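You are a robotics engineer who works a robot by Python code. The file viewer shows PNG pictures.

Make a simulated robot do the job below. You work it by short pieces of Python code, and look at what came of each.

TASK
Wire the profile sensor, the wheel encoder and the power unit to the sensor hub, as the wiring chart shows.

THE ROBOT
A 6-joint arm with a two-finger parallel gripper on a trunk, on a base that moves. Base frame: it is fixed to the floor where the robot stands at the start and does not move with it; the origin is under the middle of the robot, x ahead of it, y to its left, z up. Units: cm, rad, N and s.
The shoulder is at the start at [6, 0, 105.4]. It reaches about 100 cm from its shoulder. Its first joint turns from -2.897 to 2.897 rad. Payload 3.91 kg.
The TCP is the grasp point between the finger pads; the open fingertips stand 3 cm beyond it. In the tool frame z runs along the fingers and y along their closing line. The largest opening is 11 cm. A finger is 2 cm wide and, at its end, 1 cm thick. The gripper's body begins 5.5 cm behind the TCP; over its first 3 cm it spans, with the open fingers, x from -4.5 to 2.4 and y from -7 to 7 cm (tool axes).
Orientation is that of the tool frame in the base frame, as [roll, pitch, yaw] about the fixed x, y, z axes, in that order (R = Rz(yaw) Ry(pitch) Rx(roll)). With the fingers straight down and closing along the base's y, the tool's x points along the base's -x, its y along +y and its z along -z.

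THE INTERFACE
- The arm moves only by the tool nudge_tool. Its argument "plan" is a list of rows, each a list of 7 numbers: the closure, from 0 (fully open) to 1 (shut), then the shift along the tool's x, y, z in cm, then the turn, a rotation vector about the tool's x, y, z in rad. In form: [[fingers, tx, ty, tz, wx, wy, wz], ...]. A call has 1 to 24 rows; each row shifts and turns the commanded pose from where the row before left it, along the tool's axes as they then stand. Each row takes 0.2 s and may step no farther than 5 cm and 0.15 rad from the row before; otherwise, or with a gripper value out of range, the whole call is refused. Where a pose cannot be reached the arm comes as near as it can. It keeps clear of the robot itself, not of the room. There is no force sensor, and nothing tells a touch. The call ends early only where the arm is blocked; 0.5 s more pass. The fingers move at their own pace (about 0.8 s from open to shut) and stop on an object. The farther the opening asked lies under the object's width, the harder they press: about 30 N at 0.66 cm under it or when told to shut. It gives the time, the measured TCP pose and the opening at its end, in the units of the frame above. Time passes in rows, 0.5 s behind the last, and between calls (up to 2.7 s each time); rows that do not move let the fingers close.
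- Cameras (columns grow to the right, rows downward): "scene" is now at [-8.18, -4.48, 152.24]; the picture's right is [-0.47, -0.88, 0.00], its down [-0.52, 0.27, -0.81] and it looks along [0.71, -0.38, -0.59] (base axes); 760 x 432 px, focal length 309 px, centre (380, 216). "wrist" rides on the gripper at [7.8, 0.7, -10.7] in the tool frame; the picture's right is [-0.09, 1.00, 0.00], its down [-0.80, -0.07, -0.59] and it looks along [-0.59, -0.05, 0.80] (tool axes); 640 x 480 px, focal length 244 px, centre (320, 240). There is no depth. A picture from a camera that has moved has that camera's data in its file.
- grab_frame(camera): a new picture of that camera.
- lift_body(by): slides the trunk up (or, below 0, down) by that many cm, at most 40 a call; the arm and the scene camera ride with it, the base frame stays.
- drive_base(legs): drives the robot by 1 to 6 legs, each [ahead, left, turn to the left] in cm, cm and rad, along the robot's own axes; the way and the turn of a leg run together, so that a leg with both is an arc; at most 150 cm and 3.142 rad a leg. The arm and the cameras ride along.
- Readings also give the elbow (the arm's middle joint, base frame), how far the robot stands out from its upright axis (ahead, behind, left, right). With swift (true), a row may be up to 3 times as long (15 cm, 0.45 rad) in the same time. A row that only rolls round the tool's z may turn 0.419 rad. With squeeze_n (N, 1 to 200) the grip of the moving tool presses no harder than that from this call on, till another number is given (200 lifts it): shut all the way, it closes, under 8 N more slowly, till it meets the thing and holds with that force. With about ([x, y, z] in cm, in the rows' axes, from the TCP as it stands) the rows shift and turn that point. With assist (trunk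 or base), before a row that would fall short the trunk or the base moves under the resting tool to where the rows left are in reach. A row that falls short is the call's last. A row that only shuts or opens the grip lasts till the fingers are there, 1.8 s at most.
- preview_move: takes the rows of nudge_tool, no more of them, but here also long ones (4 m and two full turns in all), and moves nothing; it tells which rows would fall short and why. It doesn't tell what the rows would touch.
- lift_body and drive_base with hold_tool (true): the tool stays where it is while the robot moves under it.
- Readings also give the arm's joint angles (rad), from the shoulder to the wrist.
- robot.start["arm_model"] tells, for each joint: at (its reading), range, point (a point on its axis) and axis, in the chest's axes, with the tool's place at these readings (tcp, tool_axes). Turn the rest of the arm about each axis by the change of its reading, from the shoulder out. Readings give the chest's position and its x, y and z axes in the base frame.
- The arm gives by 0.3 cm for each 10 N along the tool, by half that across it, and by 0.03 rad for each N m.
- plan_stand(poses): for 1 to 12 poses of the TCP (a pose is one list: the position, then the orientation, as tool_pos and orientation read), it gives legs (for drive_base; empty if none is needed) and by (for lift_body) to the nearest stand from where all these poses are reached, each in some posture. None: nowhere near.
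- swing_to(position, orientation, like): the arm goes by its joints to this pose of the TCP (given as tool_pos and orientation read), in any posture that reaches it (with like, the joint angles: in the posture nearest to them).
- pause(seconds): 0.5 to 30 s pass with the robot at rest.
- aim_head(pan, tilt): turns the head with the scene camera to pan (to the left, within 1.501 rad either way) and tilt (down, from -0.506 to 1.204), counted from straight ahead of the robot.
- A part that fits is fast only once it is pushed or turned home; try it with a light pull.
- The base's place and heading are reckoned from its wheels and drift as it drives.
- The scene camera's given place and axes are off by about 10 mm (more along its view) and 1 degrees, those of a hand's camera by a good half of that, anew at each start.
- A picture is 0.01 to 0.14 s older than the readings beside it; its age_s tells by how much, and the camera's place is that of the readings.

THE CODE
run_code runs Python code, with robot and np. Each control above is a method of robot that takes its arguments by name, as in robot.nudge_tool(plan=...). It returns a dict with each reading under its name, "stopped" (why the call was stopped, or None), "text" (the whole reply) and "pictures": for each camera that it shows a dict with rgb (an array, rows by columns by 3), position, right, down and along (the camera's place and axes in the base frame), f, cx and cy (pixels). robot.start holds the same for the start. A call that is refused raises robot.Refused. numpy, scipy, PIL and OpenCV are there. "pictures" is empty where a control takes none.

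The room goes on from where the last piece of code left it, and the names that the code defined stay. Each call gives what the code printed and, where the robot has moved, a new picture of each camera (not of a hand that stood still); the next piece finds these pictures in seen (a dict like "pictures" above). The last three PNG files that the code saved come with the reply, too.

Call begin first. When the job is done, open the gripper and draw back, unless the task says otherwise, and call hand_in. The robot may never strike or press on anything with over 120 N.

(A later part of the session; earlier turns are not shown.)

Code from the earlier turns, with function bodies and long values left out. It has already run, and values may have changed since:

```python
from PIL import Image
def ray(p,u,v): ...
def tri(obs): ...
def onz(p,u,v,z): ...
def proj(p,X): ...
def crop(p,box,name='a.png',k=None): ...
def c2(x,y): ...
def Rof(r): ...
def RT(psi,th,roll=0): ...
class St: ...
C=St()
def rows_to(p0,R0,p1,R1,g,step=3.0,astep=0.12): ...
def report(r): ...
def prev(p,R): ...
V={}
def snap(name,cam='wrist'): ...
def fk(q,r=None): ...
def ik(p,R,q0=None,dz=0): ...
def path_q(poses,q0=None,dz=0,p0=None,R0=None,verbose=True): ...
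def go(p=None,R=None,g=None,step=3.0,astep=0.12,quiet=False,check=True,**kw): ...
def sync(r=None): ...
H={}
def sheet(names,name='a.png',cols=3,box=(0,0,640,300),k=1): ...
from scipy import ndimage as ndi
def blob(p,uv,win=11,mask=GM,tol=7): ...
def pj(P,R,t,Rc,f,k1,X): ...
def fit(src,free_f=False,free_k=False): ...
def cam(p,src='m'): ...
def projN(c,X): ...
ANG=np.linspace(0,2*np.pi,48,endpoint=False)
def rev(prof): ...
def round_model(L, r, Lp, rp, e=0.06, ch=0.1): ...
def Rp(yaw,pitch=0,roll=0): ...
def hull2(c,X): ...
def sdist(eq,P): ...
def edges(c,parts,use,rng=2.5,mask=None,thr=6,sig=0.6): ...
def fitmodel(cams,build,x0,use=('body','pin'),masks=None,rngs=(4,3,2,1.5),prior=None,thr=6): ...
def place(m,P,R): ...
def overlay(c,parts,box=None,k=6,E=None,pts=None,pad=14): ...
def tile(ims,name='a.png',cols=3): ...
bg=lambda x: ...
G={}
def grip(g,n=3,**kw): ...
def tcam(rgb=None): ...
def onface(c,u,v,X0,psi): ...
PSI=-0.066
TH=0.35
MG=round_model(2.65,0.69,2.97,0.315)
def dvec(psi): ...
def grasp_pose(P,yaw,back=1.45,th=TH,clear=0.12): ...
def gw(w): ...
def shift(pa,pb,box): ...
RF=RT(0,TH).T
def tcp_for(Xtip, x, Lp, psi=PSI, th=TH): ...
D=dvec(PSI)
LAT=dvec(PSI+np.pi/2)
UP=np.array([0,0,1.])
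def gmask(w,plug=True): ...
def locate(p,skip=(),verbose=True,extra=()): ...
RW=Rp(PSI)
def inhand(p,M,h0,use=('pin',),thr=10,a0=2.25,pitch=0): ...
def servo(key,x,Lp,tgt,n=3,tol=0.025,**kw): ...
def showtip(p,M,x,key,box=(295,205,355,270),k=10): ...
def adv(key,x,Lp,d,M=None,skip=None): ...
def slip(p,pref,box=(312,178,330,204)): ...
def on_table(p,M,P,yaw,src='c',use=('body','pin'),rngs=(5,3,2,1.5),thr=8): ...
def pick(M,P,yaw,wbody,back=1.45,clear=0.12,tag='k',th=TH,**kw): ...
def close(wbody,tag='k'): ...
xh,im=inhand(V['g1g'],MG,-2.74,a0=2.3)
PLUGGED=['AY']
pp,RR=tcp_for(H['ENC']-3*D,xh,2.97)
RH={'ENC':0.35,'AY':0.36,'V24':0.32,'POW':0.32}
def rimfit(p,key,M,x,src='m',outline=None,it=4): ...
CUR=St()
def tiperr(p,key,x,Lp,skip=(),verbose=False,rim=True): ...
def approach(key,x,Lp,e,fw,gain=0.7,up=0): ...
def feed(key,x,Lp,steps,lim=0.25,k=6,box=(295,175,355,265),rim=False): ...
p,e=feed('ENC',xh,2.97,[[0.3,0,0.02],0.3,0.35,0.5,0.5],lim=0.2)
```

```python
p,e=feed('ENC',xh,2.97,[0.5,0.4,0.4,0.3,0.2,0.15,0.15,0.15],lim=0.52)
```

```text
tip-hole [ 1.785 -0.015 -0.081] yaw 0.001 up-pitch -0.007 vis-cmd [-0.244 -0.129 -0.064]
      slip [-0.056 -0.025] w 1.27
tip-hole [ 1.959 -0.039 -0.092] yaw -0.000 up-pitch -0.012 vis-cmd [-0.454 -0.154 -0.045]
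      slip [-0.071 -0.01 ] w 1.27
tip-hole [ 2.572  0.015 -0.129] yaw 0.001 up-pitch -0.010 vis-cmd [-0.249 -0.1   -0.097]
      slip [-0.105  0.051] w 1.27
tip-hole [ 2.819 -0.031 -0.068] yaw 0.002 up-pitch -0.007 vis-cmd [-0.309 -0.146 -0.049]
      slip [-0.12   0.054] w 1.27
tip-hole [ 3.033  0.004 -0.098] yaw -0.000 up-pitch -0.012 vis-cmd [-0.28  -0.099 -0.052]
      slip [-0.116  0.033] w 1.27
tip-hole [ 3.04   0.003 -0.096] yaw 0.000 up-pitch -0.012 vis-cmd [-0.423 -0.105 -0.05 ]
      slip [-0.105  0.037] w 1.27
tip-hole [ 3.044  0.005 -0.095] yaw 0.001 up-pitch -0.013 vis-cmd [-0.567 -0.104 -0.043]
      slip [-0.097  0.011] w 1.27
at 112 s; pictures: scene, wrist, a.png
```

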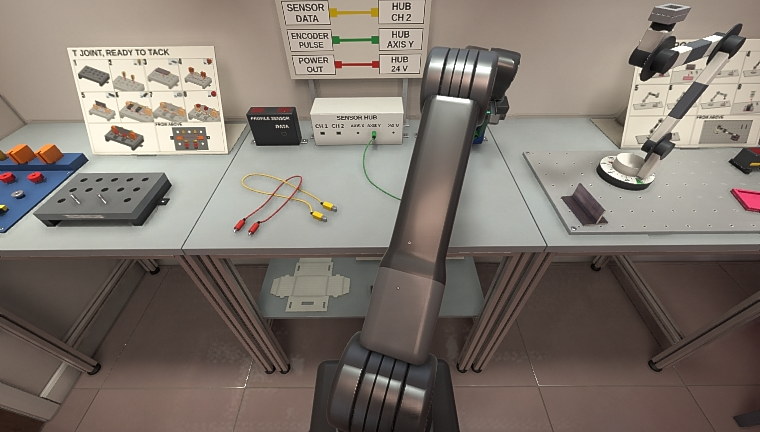

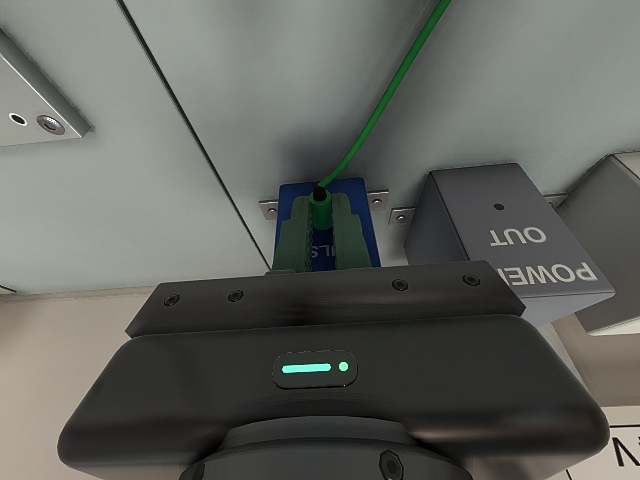

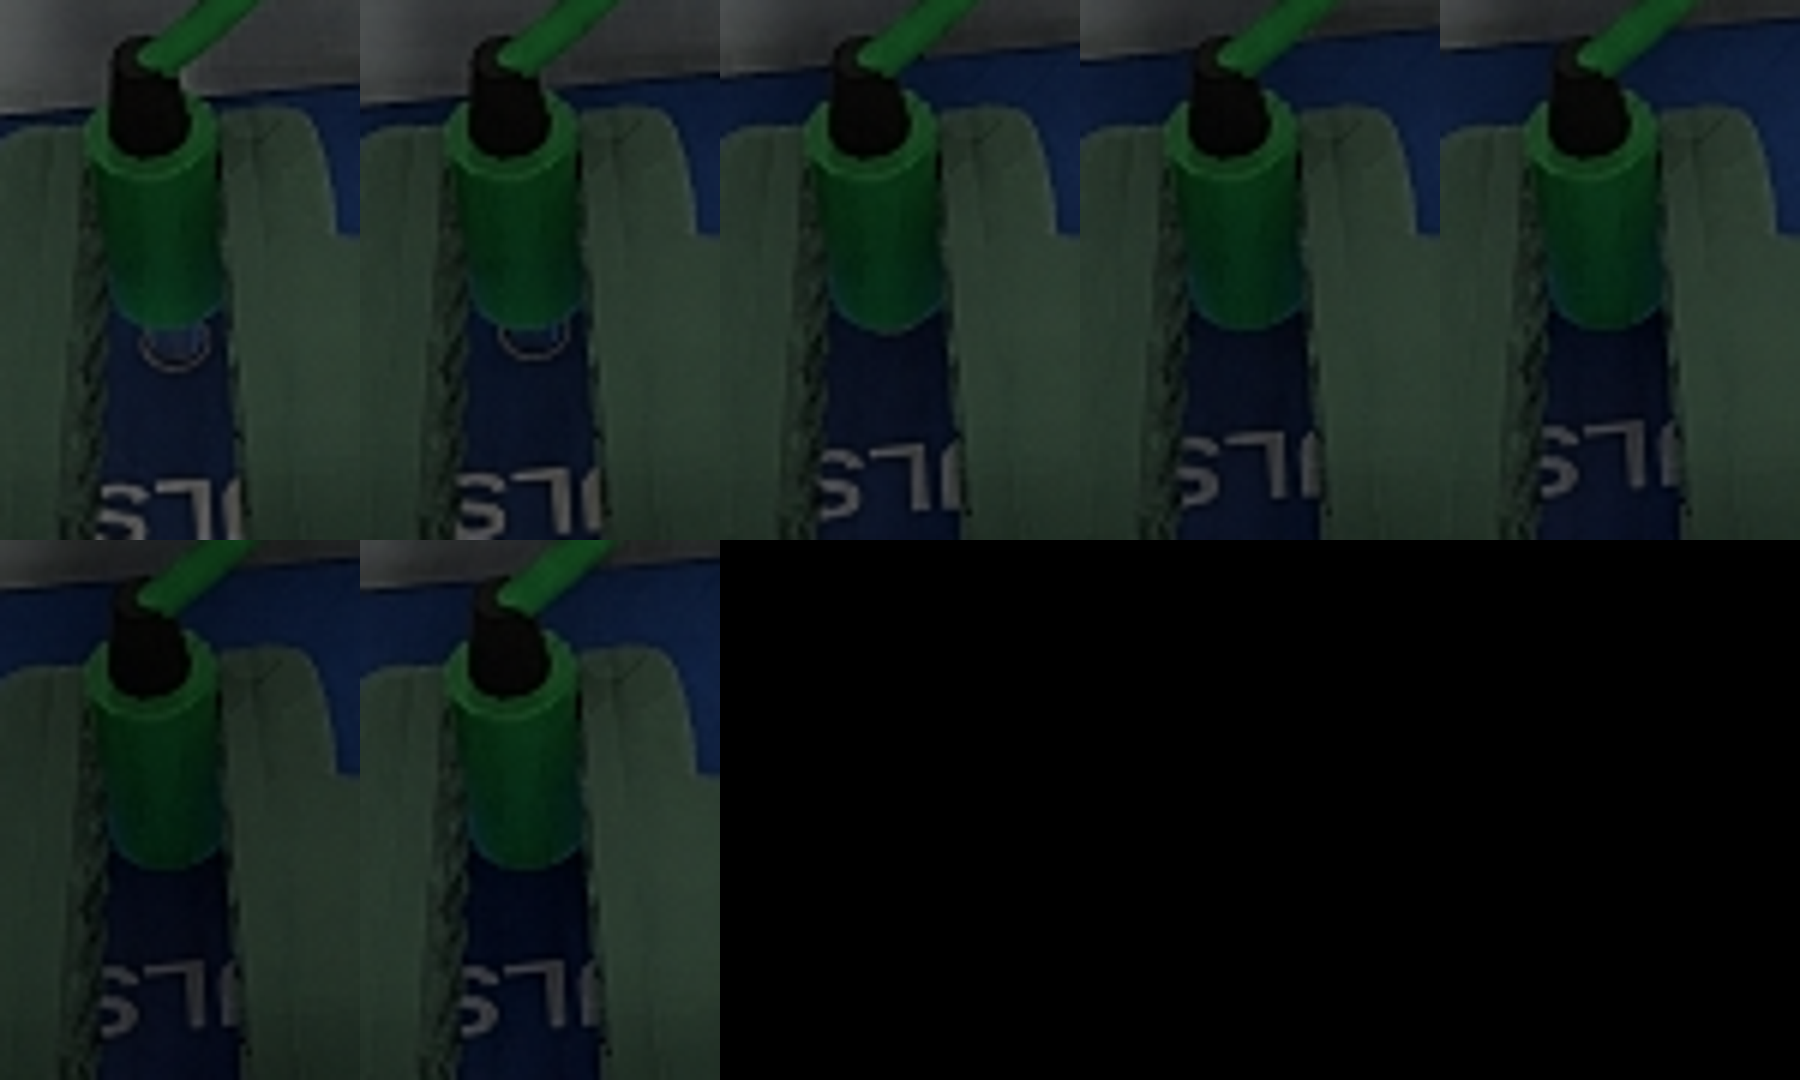

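```python
p,e=feed('ENC',xh,2.97,[-0.5,-0.18,0.5,-0.3],lim=1)
def release(wb):
    grip(gw(wb+0.35),3);grip(gw(wb+1.3),2);snap('r0')
    go(C.p+RW@[-0.7,0,1.6],step=0.5,quiet=True);go(C.p+RW@[-2.5,0,3.5],step=1);return snap('r1')
release(1.4);PLUGGED.append('ENC')
go([64,-55,101],RT(PSI,TH));go([66,-50,100],RT(-0.9,0.5));p=snap('side1')
c=cam(p);tile([overlay(c,{},box=(int(projN(c,H['ENC'])[0])-50,int(projN(c,H['ENC'])[1])-45,int(projN(c,H['ENC'])[0])+40,int(projN(c,H['ENC'])[1])+35),k=9)])
```

```text
tip-hole [ 3.049  0.005 -0.087] yaw 0.001 up-pitch -0.008 vis-cmd [-0.075 -0.104 -0.062]
      slip [-0.011  0.024] w 1.27
tip-hole [ 3.045  0.004 -0.085] yaw -0.000 up-pitch -0.002 vis-cmd [ 0.084 -0.094 -0.091]
      slip [-0.003 -0.017] w 1.27
tip-hole [ 3.048 -0.004 -0.097] yaw 0.002 up-pitch -0.007 vis-cmd [-0.399 -0.125 -0.077]
      slip [-0.013  0.005] w 1.27
tip-hole [ 3.046 -0.001 -0.096] yaw 0.001 up-pitch -0.005 vis-cmd [-0.106 -0.116 -0.086]
      slip [-0.004  0.004] w 1.27
t 115.2 pos [ 74.16 -60.53  93.15] meas-cmd [-0.026 -0.069  0.034] [ 0.002 -0.001  0.   ] w 1.77 q [0.337, 1.044, 0.0, 0.614, 0.124, 1.152, -0.361] 
t 116.2 pos [ 74.15 -60.56  93.14] meas-cmd [-0.036 -0.099  0.024] [ 0.002 -0.001  0.   ] w 2.66 q [0.337, 1.044, 0.0, 0.613, 0.126, 1.154, -0.361] 
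t 118.8 pos [ 70.93 -60.35  98.11] meas-cmd [-0.063 -0.1   -0.106] [ 0.002 -0.001  0.   ] w 2.66 q [0.351, 0.929, 0.0, 0.691, 0.127, 1.192, -0.372] 
t 120.0 pos [ 63.94 -55.1  100.91] meas-cmd [-0.06 -0.1  -0.09] [ 0.002 -0.001  0.   ] w 2.66 q [0.318, 0.698, 0.0, 1.03, 0.122, 1.08, -0.349] 
t 122.0 pos [ 65.9  -50.05 100.09] meas-cmd [-0.1  -0.05  0.09] [-0.001 -0.006 -0.002] w 2.66 q [0.105, 0.682, 0.0, 1.22, -0.428, 0.897, 0.953]
at 122 s; pictures: scene, wrist, a.png
```

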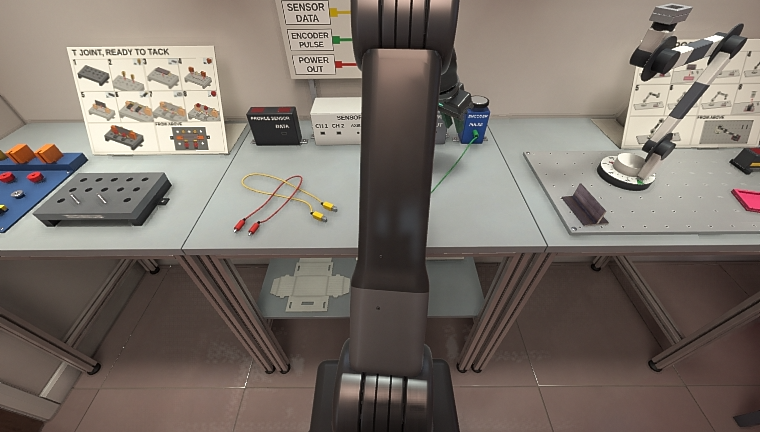

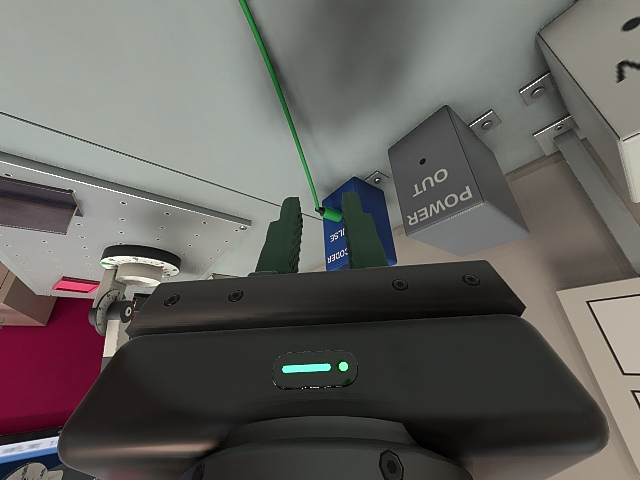

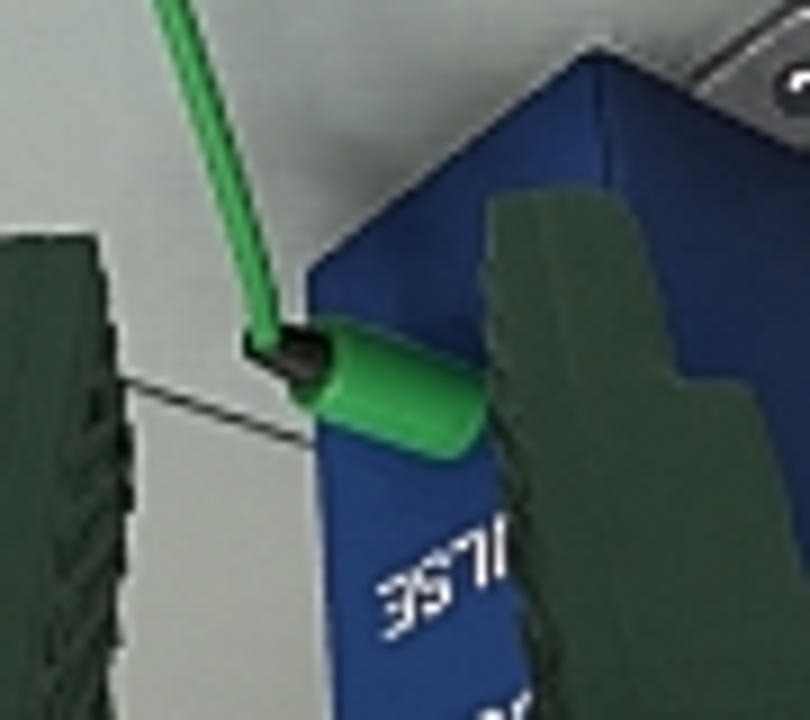

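```python
go([58,-38,103],RT(PSI,0.25),g=0.0)
go([52,-8,103],RT(PSI,0.0));p=snap('ov1');Image.fromarray(p['rgb']).resize((1280,960),Image.BICUBIC).save('b.png')
go([46,2,94],RT(PSI,0.1));snap('ra')
go([45,0,94],RT(0.9,0.15));snap('rb')
go([45,4,94],RT(1.7,0.2));snap('rc')
sheet(['ra','rb','rc'])
```

```text
t 124.0 pos [ 57.89 -38.04 102.76] meas-cmd [-0.11 -0.04 -0.24] [ 0.002 -0.     0.003] w 10.98 q [0.024, 0.468, 0.0, 1.342, 0.005, 1.082, -0.019] 
t 127.4 pos [ 51.72  -8.12 103.03] meas-cmd [-0.28 -0.12  0.03] [-0.003 -0.002  0.004] w 10.98 q [-0.571, 0.49, 0.0, 1.283, -0.002, 1.367, 0.578] 
t 128.9 pos [45.78  1.86 93.83] meas-cmd [-0.22 -0.14 -0.17] [-0.004 -0.002  0.001] w 10.98 q [-0.834, 0.55, 0.0, 1.494, -0.091, 1.031, 0.885] 
t 131.0 pos [44.86 -0.07 93.91] meas-cmd [-0.14 -0.07 -0.09] [-0.001  0.002  0.006] w 10.98 q [-0.775, 0.485, 0.0, 1.574, 0.035, 0.935, -0.208] 
t 132.9 pos [44.83  3.94 93.92] meas-cmd [-0.17 -0.06 -0.08] [-0.001  0.001  0.004] w 10.98 q [-0.777, 0.55, 0.0, 1.449, 0.19, 1.042, -1.073]
at 133 s; pictures: scene, wrist, b.png, a.png
```

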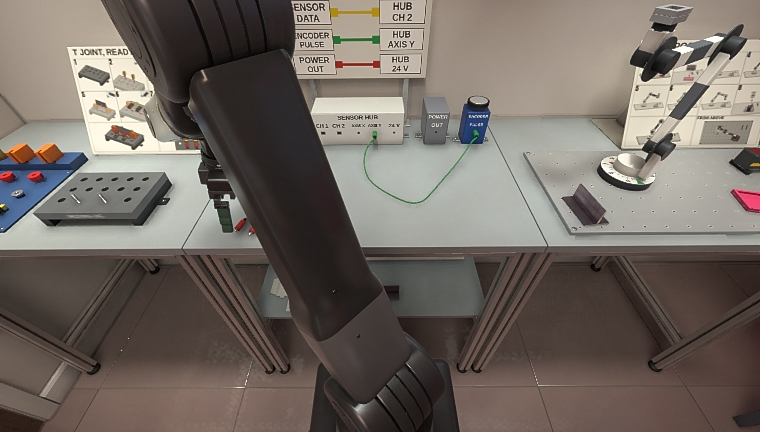

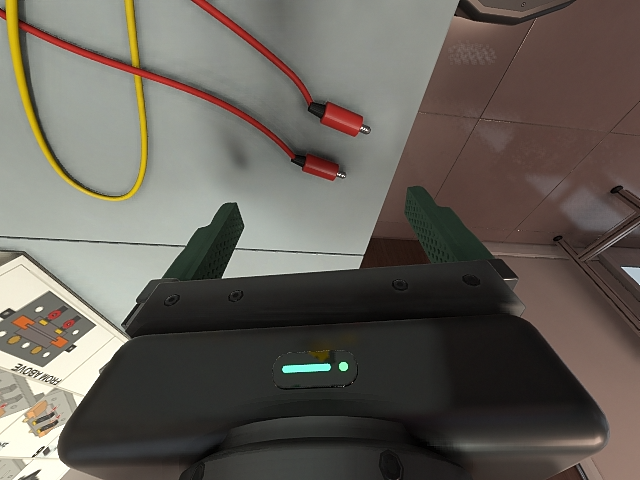

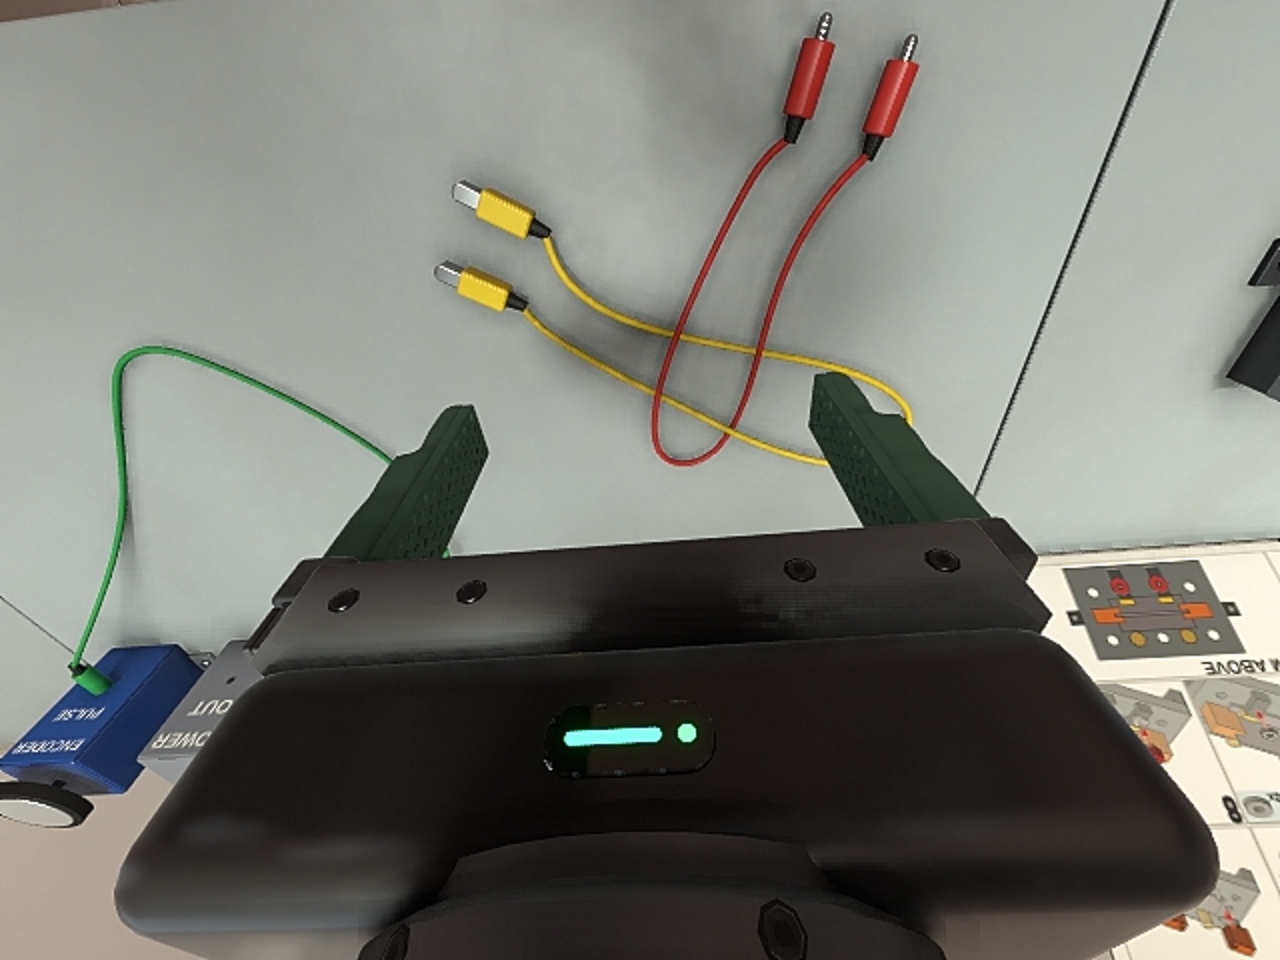

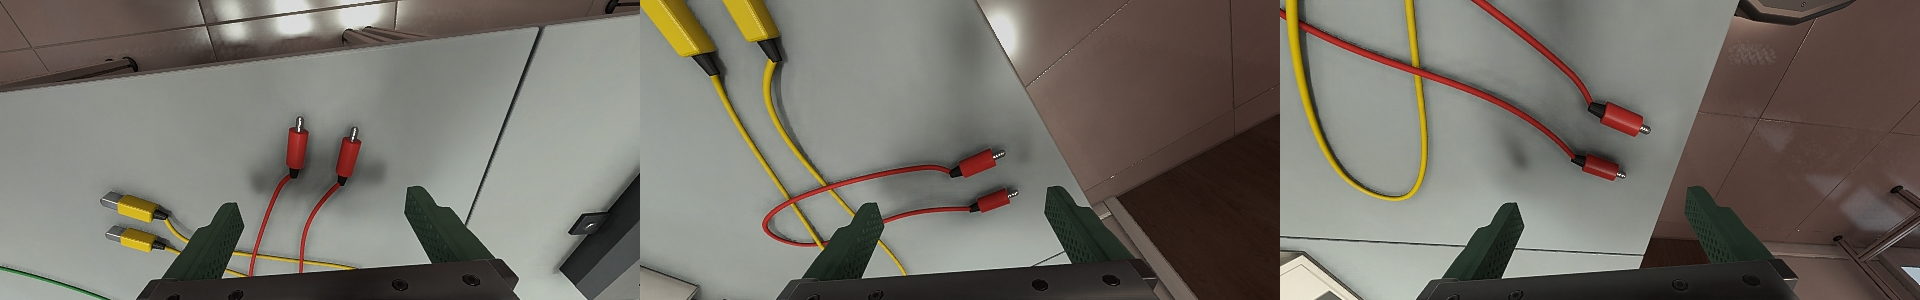

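```python
cs=[cam(n) for n in('ov1','ra','rb','rc')]
b3=lambda x:place(round_model(*x[5:9]),x[:3],Rp(x[3],x[4]))
ims=[]
for nm,tips,bks in(('r1',[(413,7),(300,117),(363,154),(370,131)],[(395,70),(293,178),(311,174),(310,107)]),('r2',[(456,17),(356,127),(377,192),(346,176)],[(434,79),(340,184),(332,210),(293,158)])):
    tip,e1=tri([(c,*u) for c,u in zip(cs,tips)]);bk,e2=tri([(c,*u) for c,u in zip(cs,bks)]);print(tip,bk,e1,e2)
    d=tip-bk;d/=np.linalg.norm(d)
    x,rms,E=fitmodel(cs,b3,[*(tip-1.0*d),np.arctan2(d[1],d[0]),0,2.7,0.65,1.0,0.27],use=('body',),prior=lambda x:np.array([x[7]-1.0,x[8]-0.275]));print(nm,x,rms);G[nm]=x
    ims+=[overlay(c,b3(x),E=e,k=5) for c,e in zip(cs,E)]
tile(ims,cols=4)
c=cam('ov1')
def plen(pts):
    X=np.array([onz(c,u/2,v/2,86.1) for u,v in pts]);return X,np.r_[0,np.cumsum(np.linalg.norm(np.diff(X,axis=0),axis=1))]
X,L=plen([(788,140),(750,180),(710,260),(678,335),(660,395),(654,435),(665,458),(685,464),(710,453),(728,430),(757,352),(785,270),(820,205),(868,155)]);print(np.c_[X,L])
X,L=plen([(525,310),(560,342),(660,395),(728,430),(790,456),(830,463),(890,452),(912,420),(885,385),(820,362),(757,352),(678,335),(610,313),(565,275),(547,238)]);print(np.c_[X,L])
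```

```text
[41.5    1.113 86.606] [45.619 -0.364 86.683] [0.02, 0.16, 0.16, 0.01] [0.09, 0.05, 0.08, 0.04]
r1 [42.342  0.797 86.734  2.811 -0.037  2.543  0.68   1.     0.275] 0.6554254677863391
[42.737  4.789 86.479] [46.854  3.315 86.643] [0.03, 0.09, 0.13, 0.04] [0.12, 0.13, 0.1, 0.07]
r2 [43.604  4.414 86.687  2.815 -0.025  2.513  0.671  1.     0.275] 0.6763596434494287
[[45.649 -0.221 86.1    0.   ]
 [47.001 -2.05  86.1    2.274]
 [50.386 -4.286 86.1    6.331]
 [54.222 -6.466 86.1   10.743]
 [57.925 -8.047 86.1   14.769]
 [60.807 -8.851 86.1   17.762]
 [62.778 -8.361 86.1   19.793]
 [63.506 -7.038 86.1   21.303]
 [62.86  -5.232 86.1   23.221]
 [61.21  -3.903 86.1   25.34 ]
 [56.023 -1.88  86.1   30.907]
 [51.551 -0.279 86.1   35.657]
 [48.667  1.433 86.1   39.011]
 [46.871  3.6   86.1   41.825]]
[[ 51.37  -14.958  86.1     0.   ]
 [ 53.524 -13.46   86.1     2.624]
 [ 57.925  -8.047  86.1     9.6  ]
 [ 61.21   -3.903  86.1    14.888]
 [ 63.993   0.237  86.1    19.876]
 [ 65.038   3.02   86.1    22.849]
 [ 64.753   7.045  86.1    26.885]
 [ 62.374   8.124  86.1    29.497]
 [ 59.492   6.029  86.1    33.06 ]
 [ 57.279   1.906  86.1    37.74 ]
 [ 56.023  -1.88   86.1    41.729]
 [ 54.222  -6.466  86.1    46.656]
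 [ 52.315 -10.18   86.1    50.831]
 [ 49.884 -12.217  86.1    54.003]
 [ 47.93  -12.692  86.1    56.013]]
at 133 s; pictures: a.png
```

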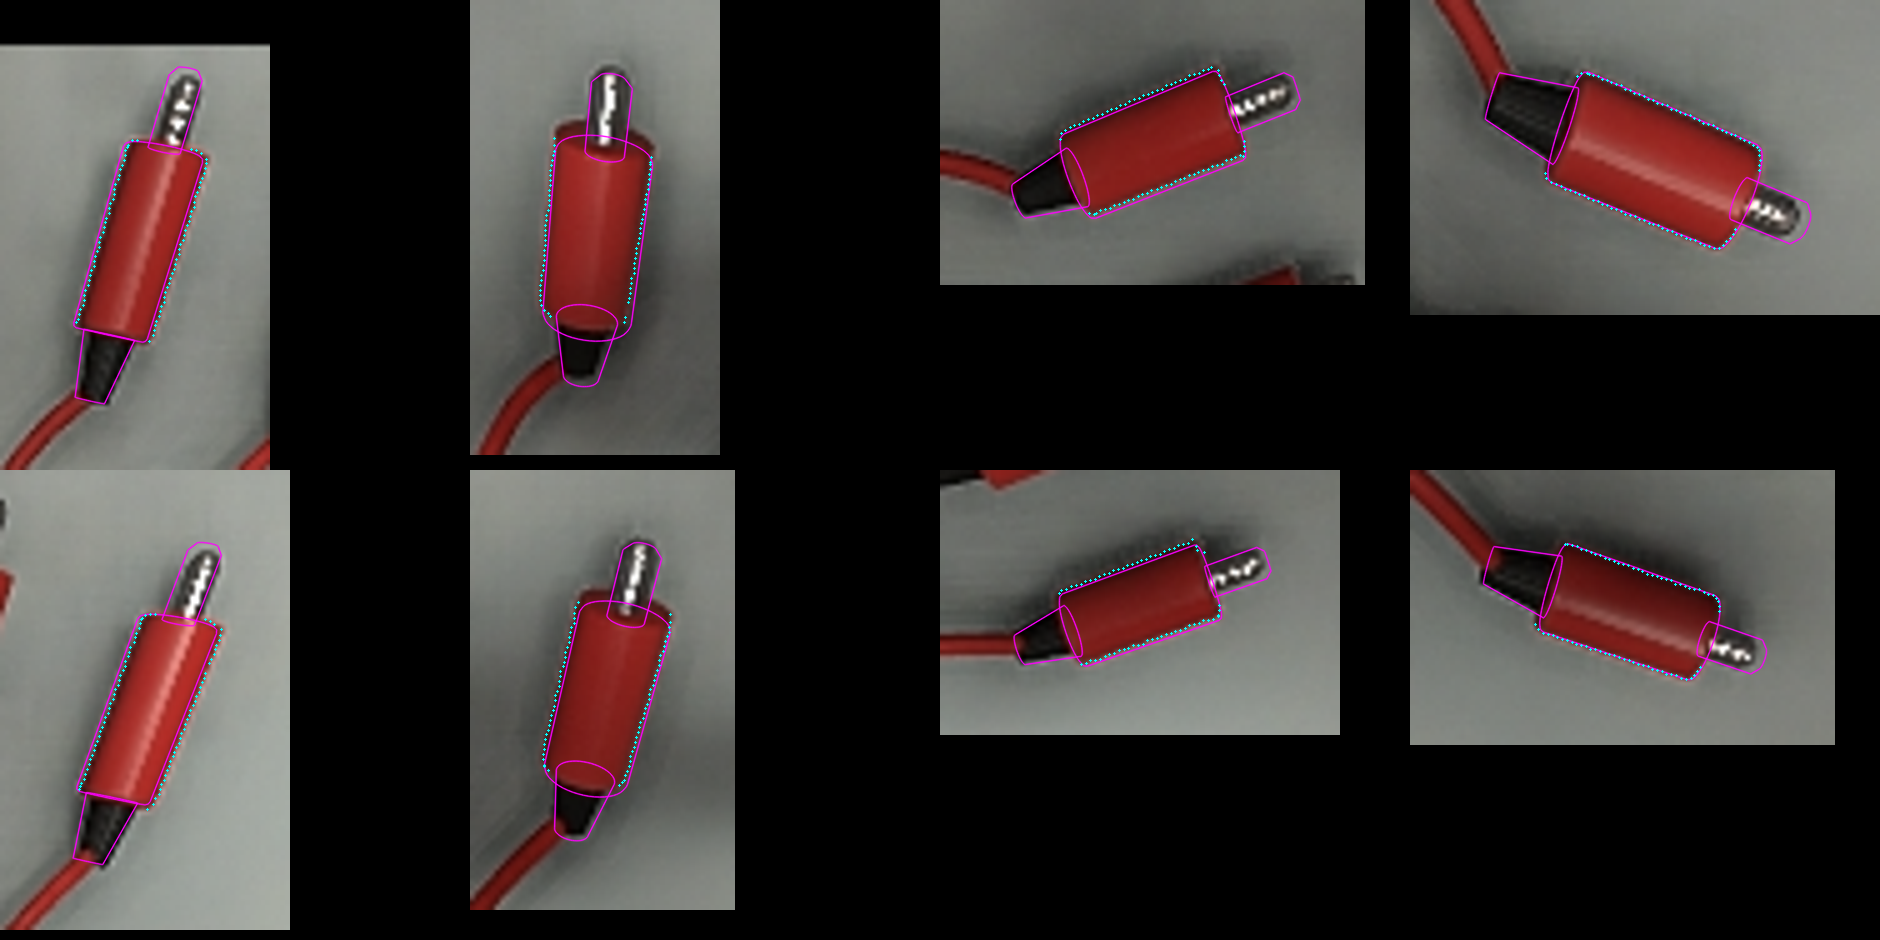

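```python
MR=round_model(2.6,0.68,0.95,0.275,ch=0.08);CUR.M=MR
PR1=np.array([42.3,0.8,86.57]);pg,Rg=grasp_pose(PR1,2.81)
path_q([(pg+[0,0,7],Rg),(pg,Rg)])
go(pg+[0,0,7],Rg,g=gw(2.7));snap('r1a')
P,yaw,ims=pick(MR,PR1,2.81,1.36,tag='r1',use=('body',),clear=0.14);tile(ims+[overlay(cam('r1e'),{},box=(280,160,365,270),k=7)])
```

```text
end q [-0.671  0.7    1.363  0.292  1.301 -2.307] margin [2.101 1.36  1.223 2.565 0.55  0.695] min|q5| 1.08 res 0.0
t 135.2 pos [44.4  -0.15 96.25] meas-cmd [-0.2   -0.158 -0.011] [0.006 0.003 0.   ] w 2.67 q [-0.667, 0.602, 0.0, 1.299, 0.288, 1.457, -2.267] 
on table [42.43   1.014  2.799] 0.15
t 138.0 pos [44.65 -0.03 89.05] meas-cmd [-0.051 -0.148 -0.231] [0.    0.002 0.001] w 2.67 q [-0.667, 0.696, 0.0, 1.367, 0.295, 1.297, -2.304] 
on table [42.379  1.169  2.792] 0.18
at 138 s; pictures: scene, wrist, a.png
```

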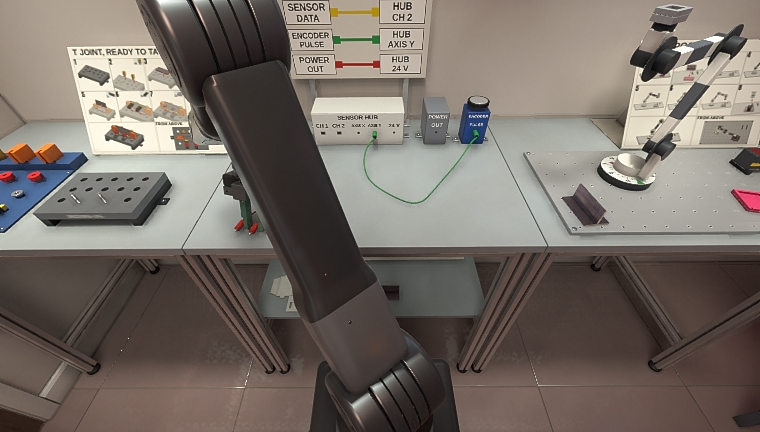

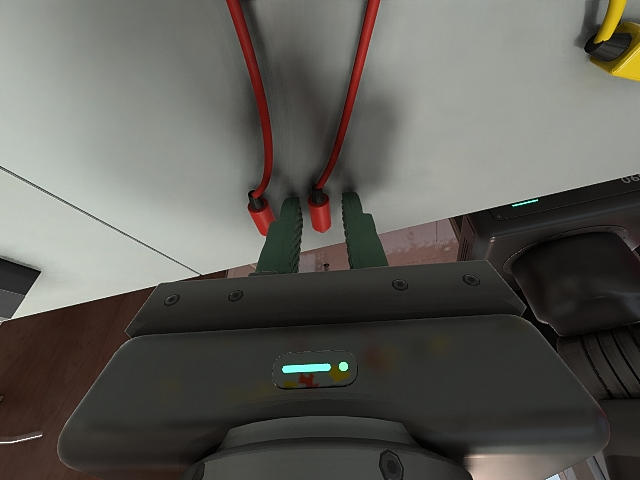

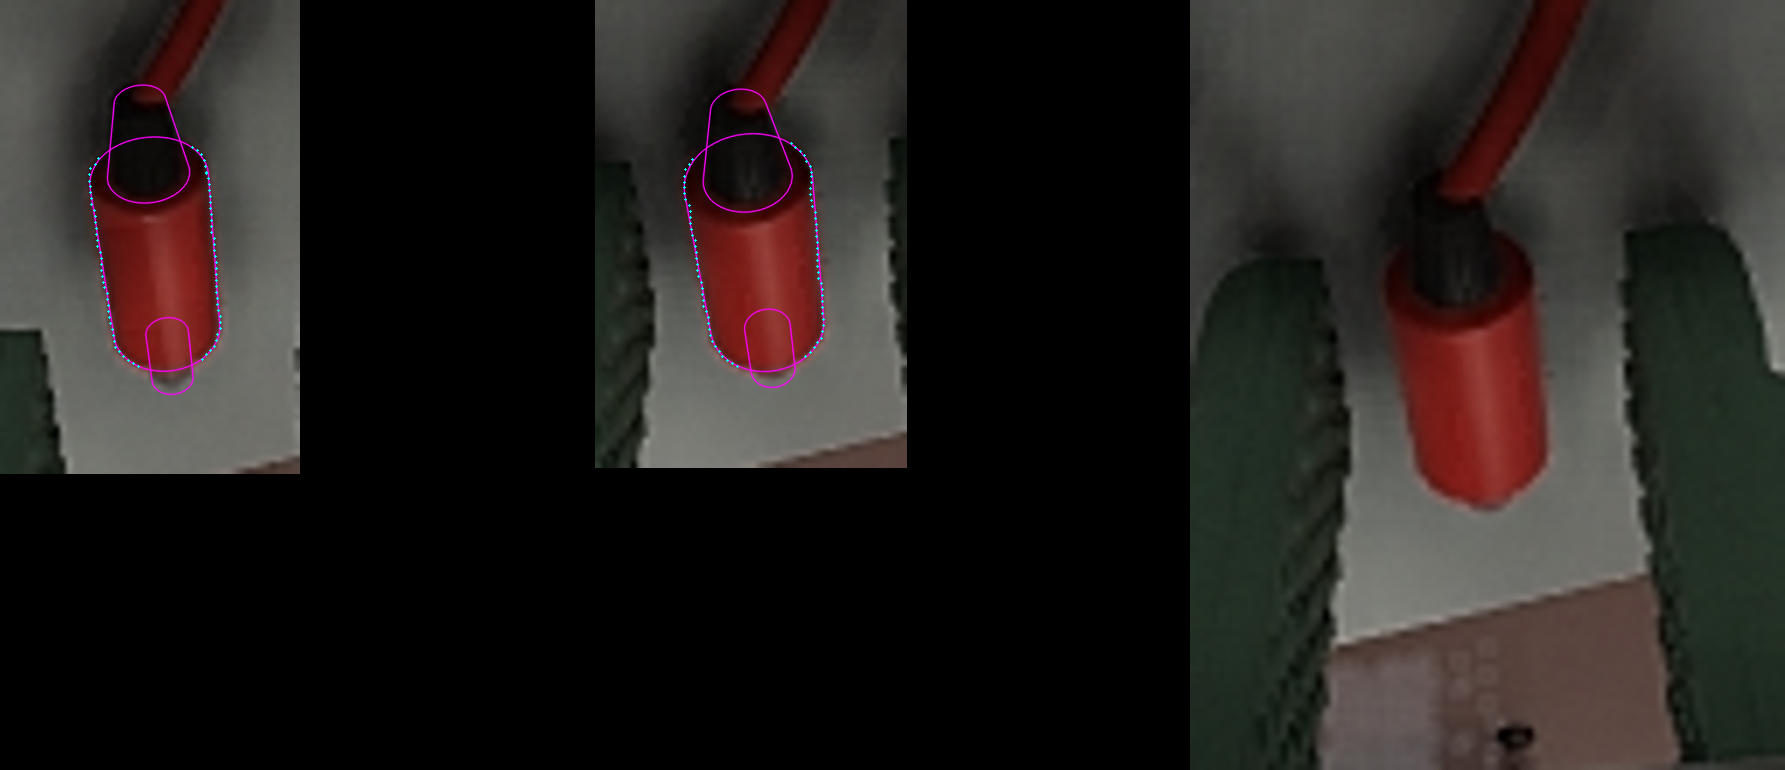

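```python
go(C.p-0.09*C.R[:,1]+[0,0,0.05]);snap('r1e')
p=close(1.36,'r1')
xh,im=inhand(V['r1g'],MR,-2.68,use=('body',),a0=2.4);tile([im])
```

```text
t 138.4 pos [44.59  0.04 89.25] meas-cmd [-0.141 -0.162 -0.081] [ 0.001 -0.001 -0.   ] w 2.67 q [-0.667, 0.696, 0.0, 1.363, 0.293, 1.3, -2.302] 
t 139.4 pos [44.75  0.11 89.27] meas-cmd [ 0.019 -0.092 -0.061] [0.002 0.    0.001] w 1.74 q [-0.667, 0.698, 0.0, 1.363, 0.293, 1.3, -2.3] 
t 141.0 pos [44.74  0.11 89.28] meas-cmd [ 0.009 -0.092 -0.051] [-0.     0.001  0.001] w 1.25 q [-0.667, 0.698, 0.0, 1.361, 0.293, 1.302, -2.3] 
t 142.0 pos [44.59  0.05 91.69] meas-cmd [-0.141 -0.152 -0.141] [-0.004  0.     0.001] w 1.25 q [-0.668, 0.661, 0.0, 1.342, 0.29, 1.358, -2.283] 
inhand [ 2.484 -0.075 -2.68  -0.003  0.   ] 0.5082935823699491
at 142 s; pictures: scene, wrist, b.png, a.png
```

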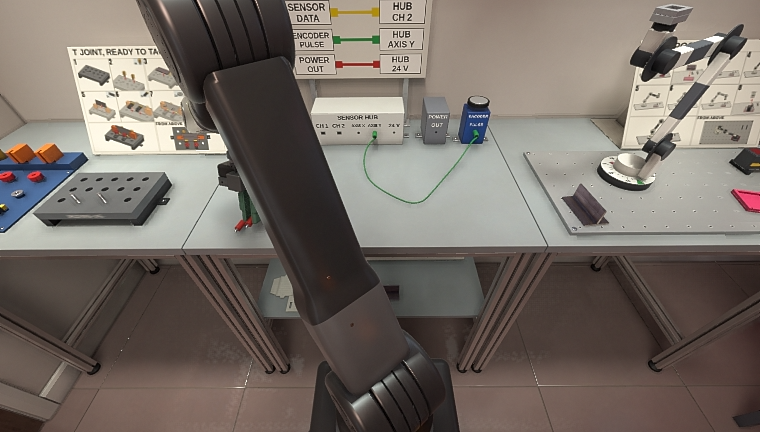

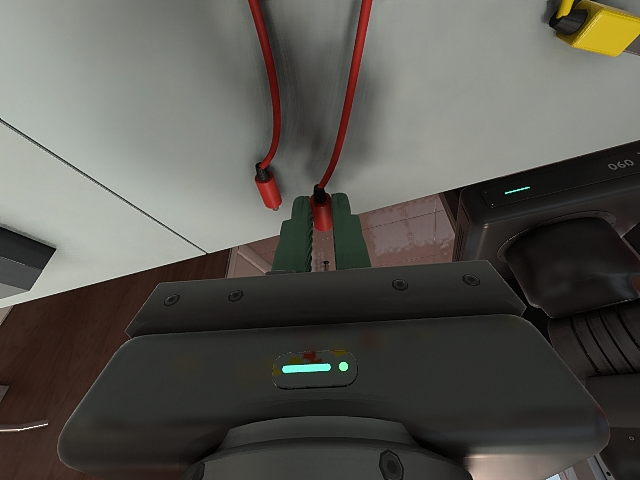

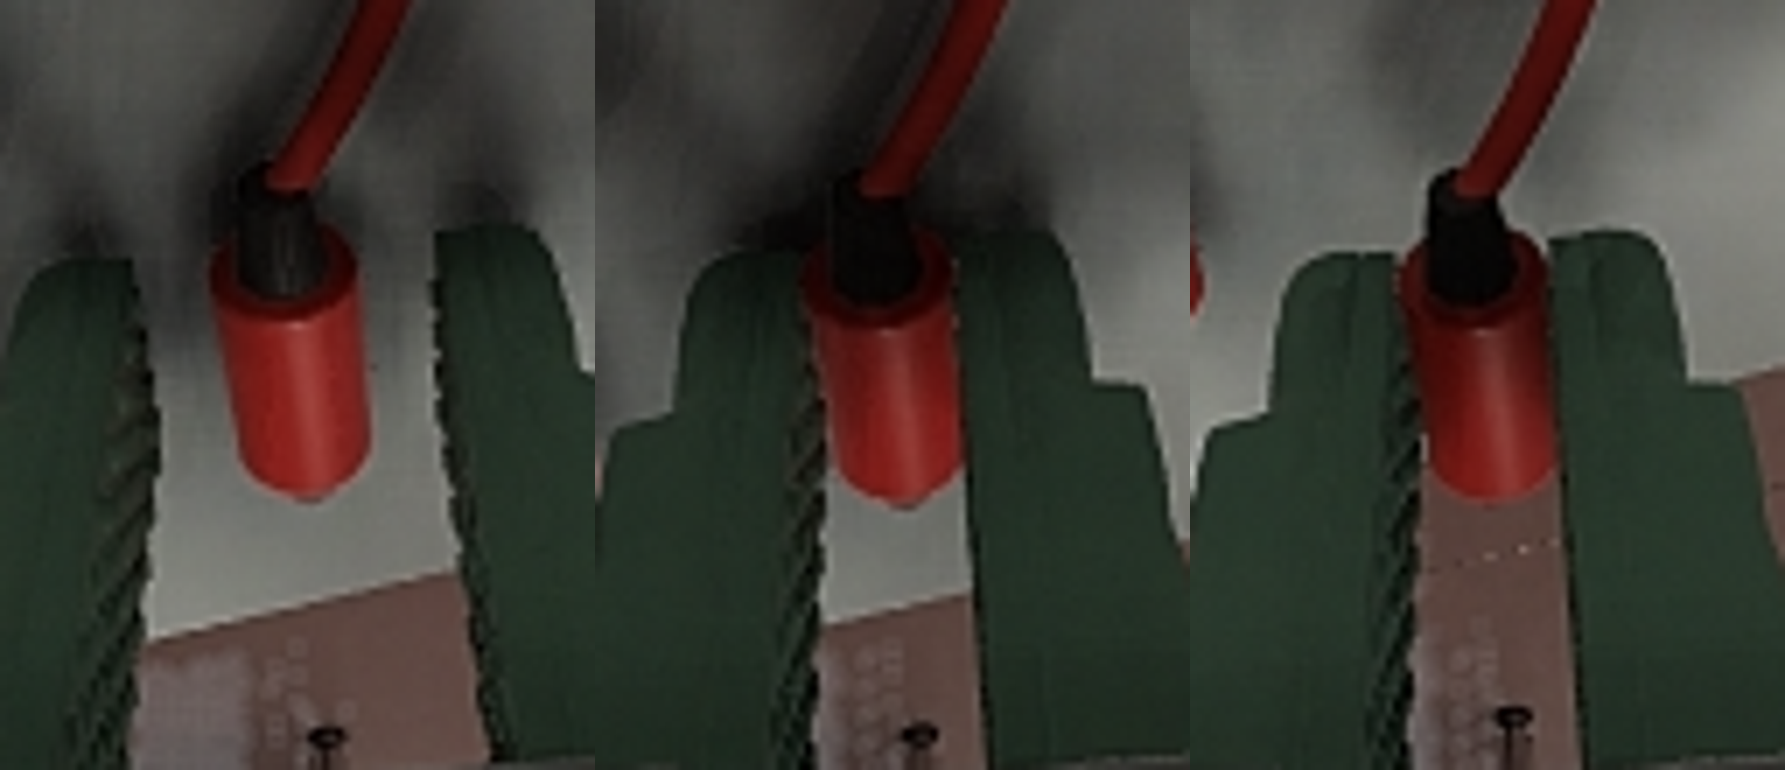

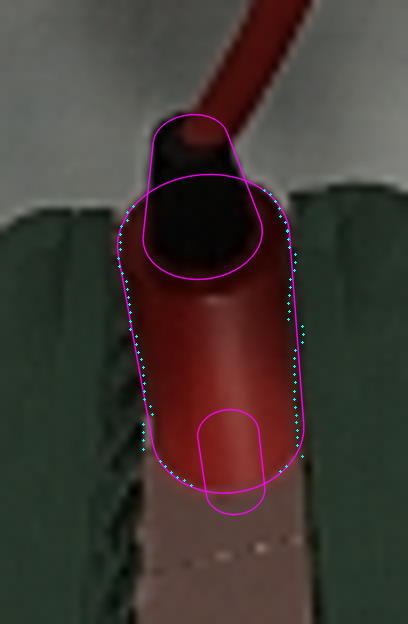

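```python
ps=[([48,-3,98],RT(2.6,TH)),([54,-8,101],RT(1.4,TH)),([60,-16,101],RT(0.3,TH)),([64,-24,99],RT(PSI,TH))]
path_q(ps)
for P_,R_ in ps:go(P_,R_,step=1.5,astep=0.1)
p=snap('mid')
```

```text
end q [-0.254  0.578  1.331 -0.114  0.897  0.319] margin [2.224 1.418 1.21  2.501 0.53  0.768] min|q5| 0.9 res 0.0
t 143.7 pos [47.9  -3.1  97.81] meas-cmd [-0.1  -0.1  -0.19] [0.002 0.002 0.003] w 1.25 q [-0.567, 0.599, 0.0, 1.251, 0.304, 1.477, -2.152] 
t 146.7 pos [ 53.89  -8.17 101.01] meas-cmd [-0.11 -0.17  0.01] [ 0.001 -0.002  0.002] w 1.26 q [-0.429, 0.487, 0.0, 1.325, 0.328, 1.162, -1.136] 
t 149.9 pos [ 59.82 -16.02 101.04] meas-cmd [-0.18 -0.02  0.04] [0.003 0.002 0.006] w 1.26 q [-0.374, 0.489, 0.0, 1.381, -0.002, 0.922, 0.012] 
t 151.8 pos [ 63.92 -24.11  99.11] meas-cmd [-0.08 -0.11  0.11] [ 0.    -0.001  0.002] w 1.26 q [-0.25, 0.572, 0.0, 1.33, -0.108, 0.899, 0.305]
at 152 s; pictures: scene, wrist
```

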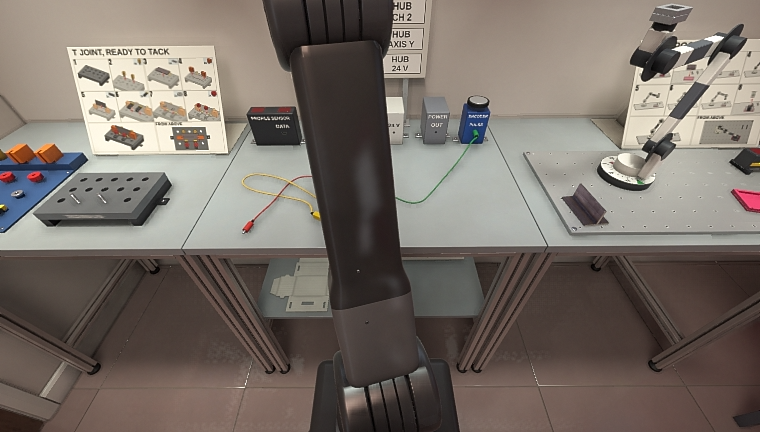

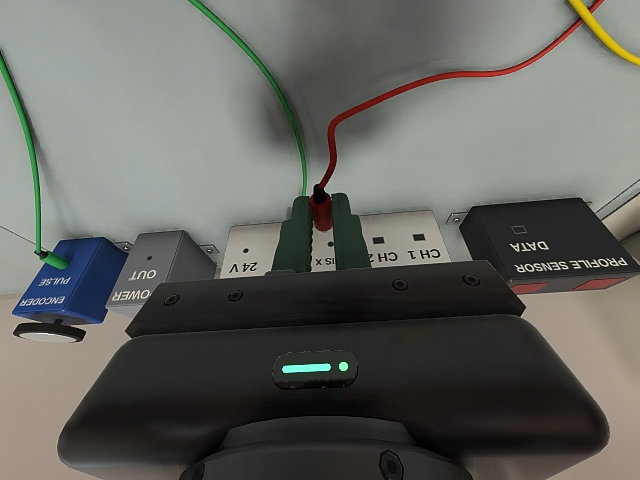

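```python
LR=0.92;MR=round_model(2.6,0.68,LR,0.275,ch=0.12);CUR.M=MR
pp,RR=tcp_for(H['V24']-2.5*D,xh,LR);print(pp)
go([67,-35,97],RR,step=1);go(pp,RR,step=0.8);p=snap('i0')
print(slip(p,V['r1g'],(311,196,331,232)))
xh,im=inhand(p,MR,-2.68,use=('body',),a0=xh[0])
e=tiperr(p,'V24',xh,LR,verbose=True)
tile([im]+showtip(p,MR,xh,'V24'))
```

```text
[ 72.015 -35.383  93.038]
t 155.3 pos [ 66.91 -35.18  96.95] meas-cmd [-0.09 -0.18 -0.05] [ 0.001 -0.001  0.002] w 1.26 q [-0.04, 0.663, 0.0, 1.232, -0.017, 0.894, 0.052] 
t 157.5 pos [ 71.79 -35.44  92.89] meas-cmd [-0.225 -0.057 -0.148] [ 0.002 -0.001 -0.   ] w 1.25 q [-0.035, 0.81, 0.0, 1.094, -0.016, 0.887, 0.045] 
[-1 14]
inhand [ 2.468 -0.071 -2.68  -0.003  0.   ] 0.5551053870484378
    rim [328.095 250.955] 48 0.17 loc ['V24', 'AX', 'CH2', 'CH1', 'POW'] corr [ 0.104 -0.053  0.001 -0.002 -0.     0.002] rms 0.35
tip-hole [-2.625 -0.105 -0.142] yaw 0.002 up-pitch 0.001 vis-cmd [-0.114 -0.117 -0.147]
at 158 s; pictures: scene, wrist, a.png
```

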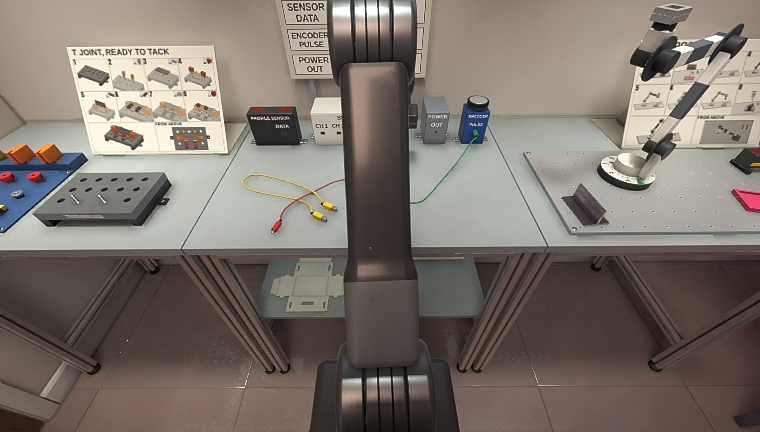

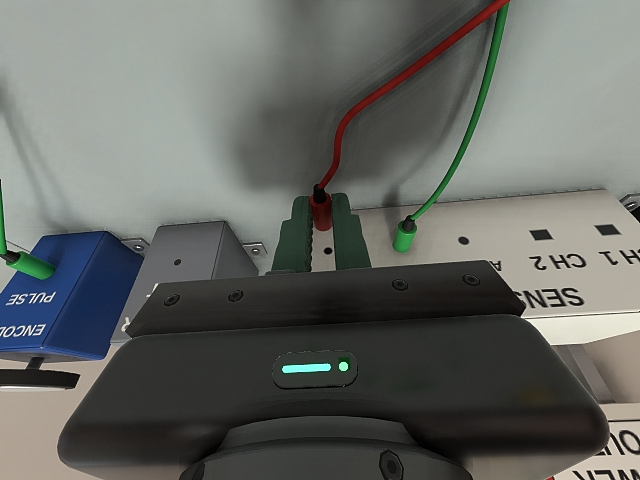

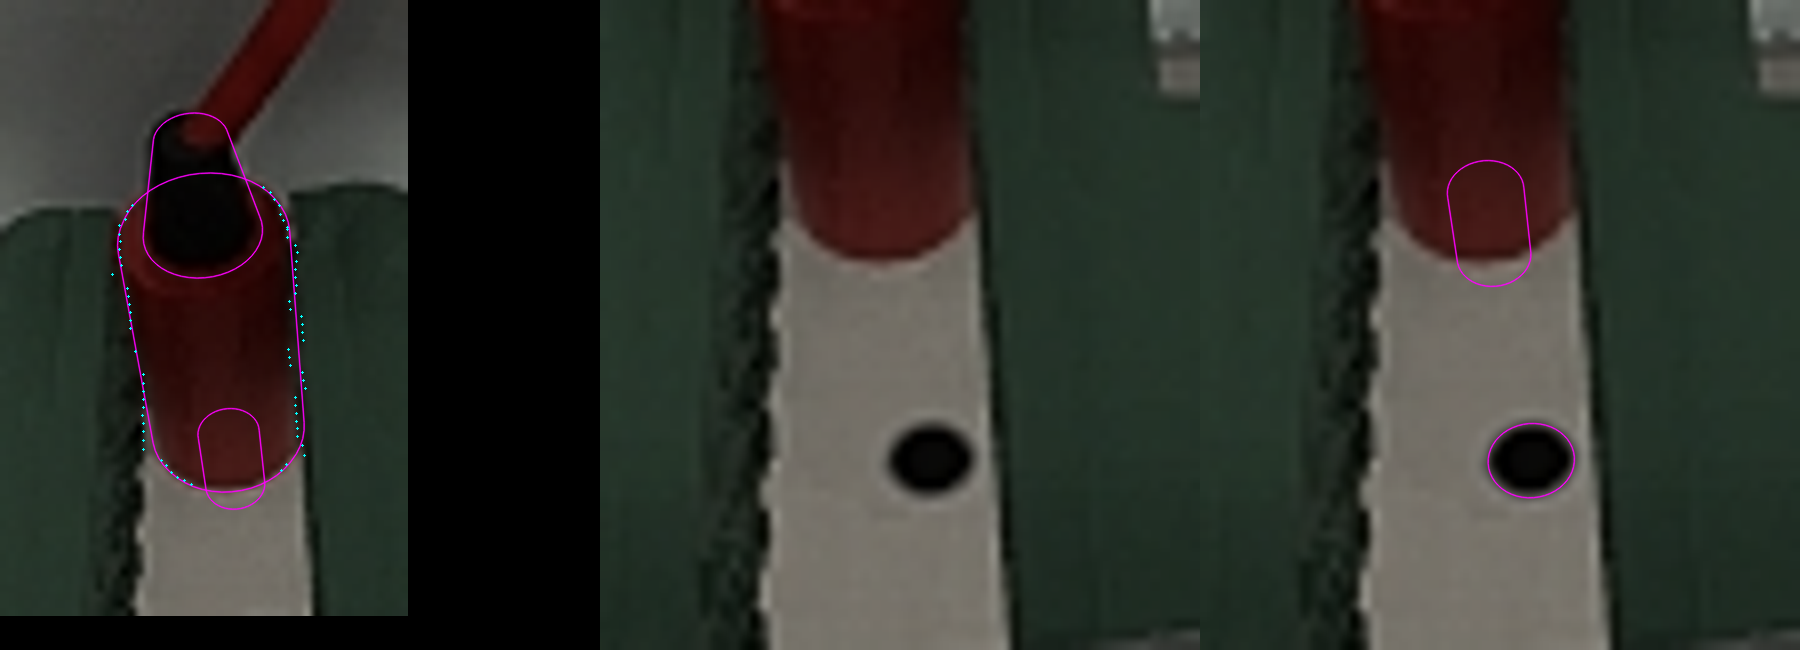

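```python
RH['V24']=0.33;RH['POW']=0.33
for fw in(-1.7,-1.1,-0.7,-0.35): p,e=approach('V24',xh,LR,e,fw,gain=0.6,up=-0.01)
tile(showtip(p,MR,xh,'V24'))
```

```text
rim [327.026 243.531] 48 0.08 tip-hole [-1.703 -0.082  0.007] yaw 0.002 up-pitch 0.001 vis-cmd [-0.117 -0.157 -0.077]
    rim [325.189 240.613] 48 0.06 tip-hole [-1.111  0.027 -0.088] yaw 0.003 up-pitch 0.000 vis-cmd [-0.125 -0.097 -0.158]
    rim [326.184 237.154] 40 0.08 tip-hole [-0.694 -0.079 -0.052] yaw 0.002 up-pitch -0.001 vis-cmd [-0.116 -0.187 -0.166]
    rim [324.423 232.998] 25 0.02 tip-hole [-0.315  0.024  0.082] yaw 0.003 up-pitch -0.000 vis-cmd [-0.082 -0.134 -0.059]
at 160 s; pictures: scene, wrist, a.png
```

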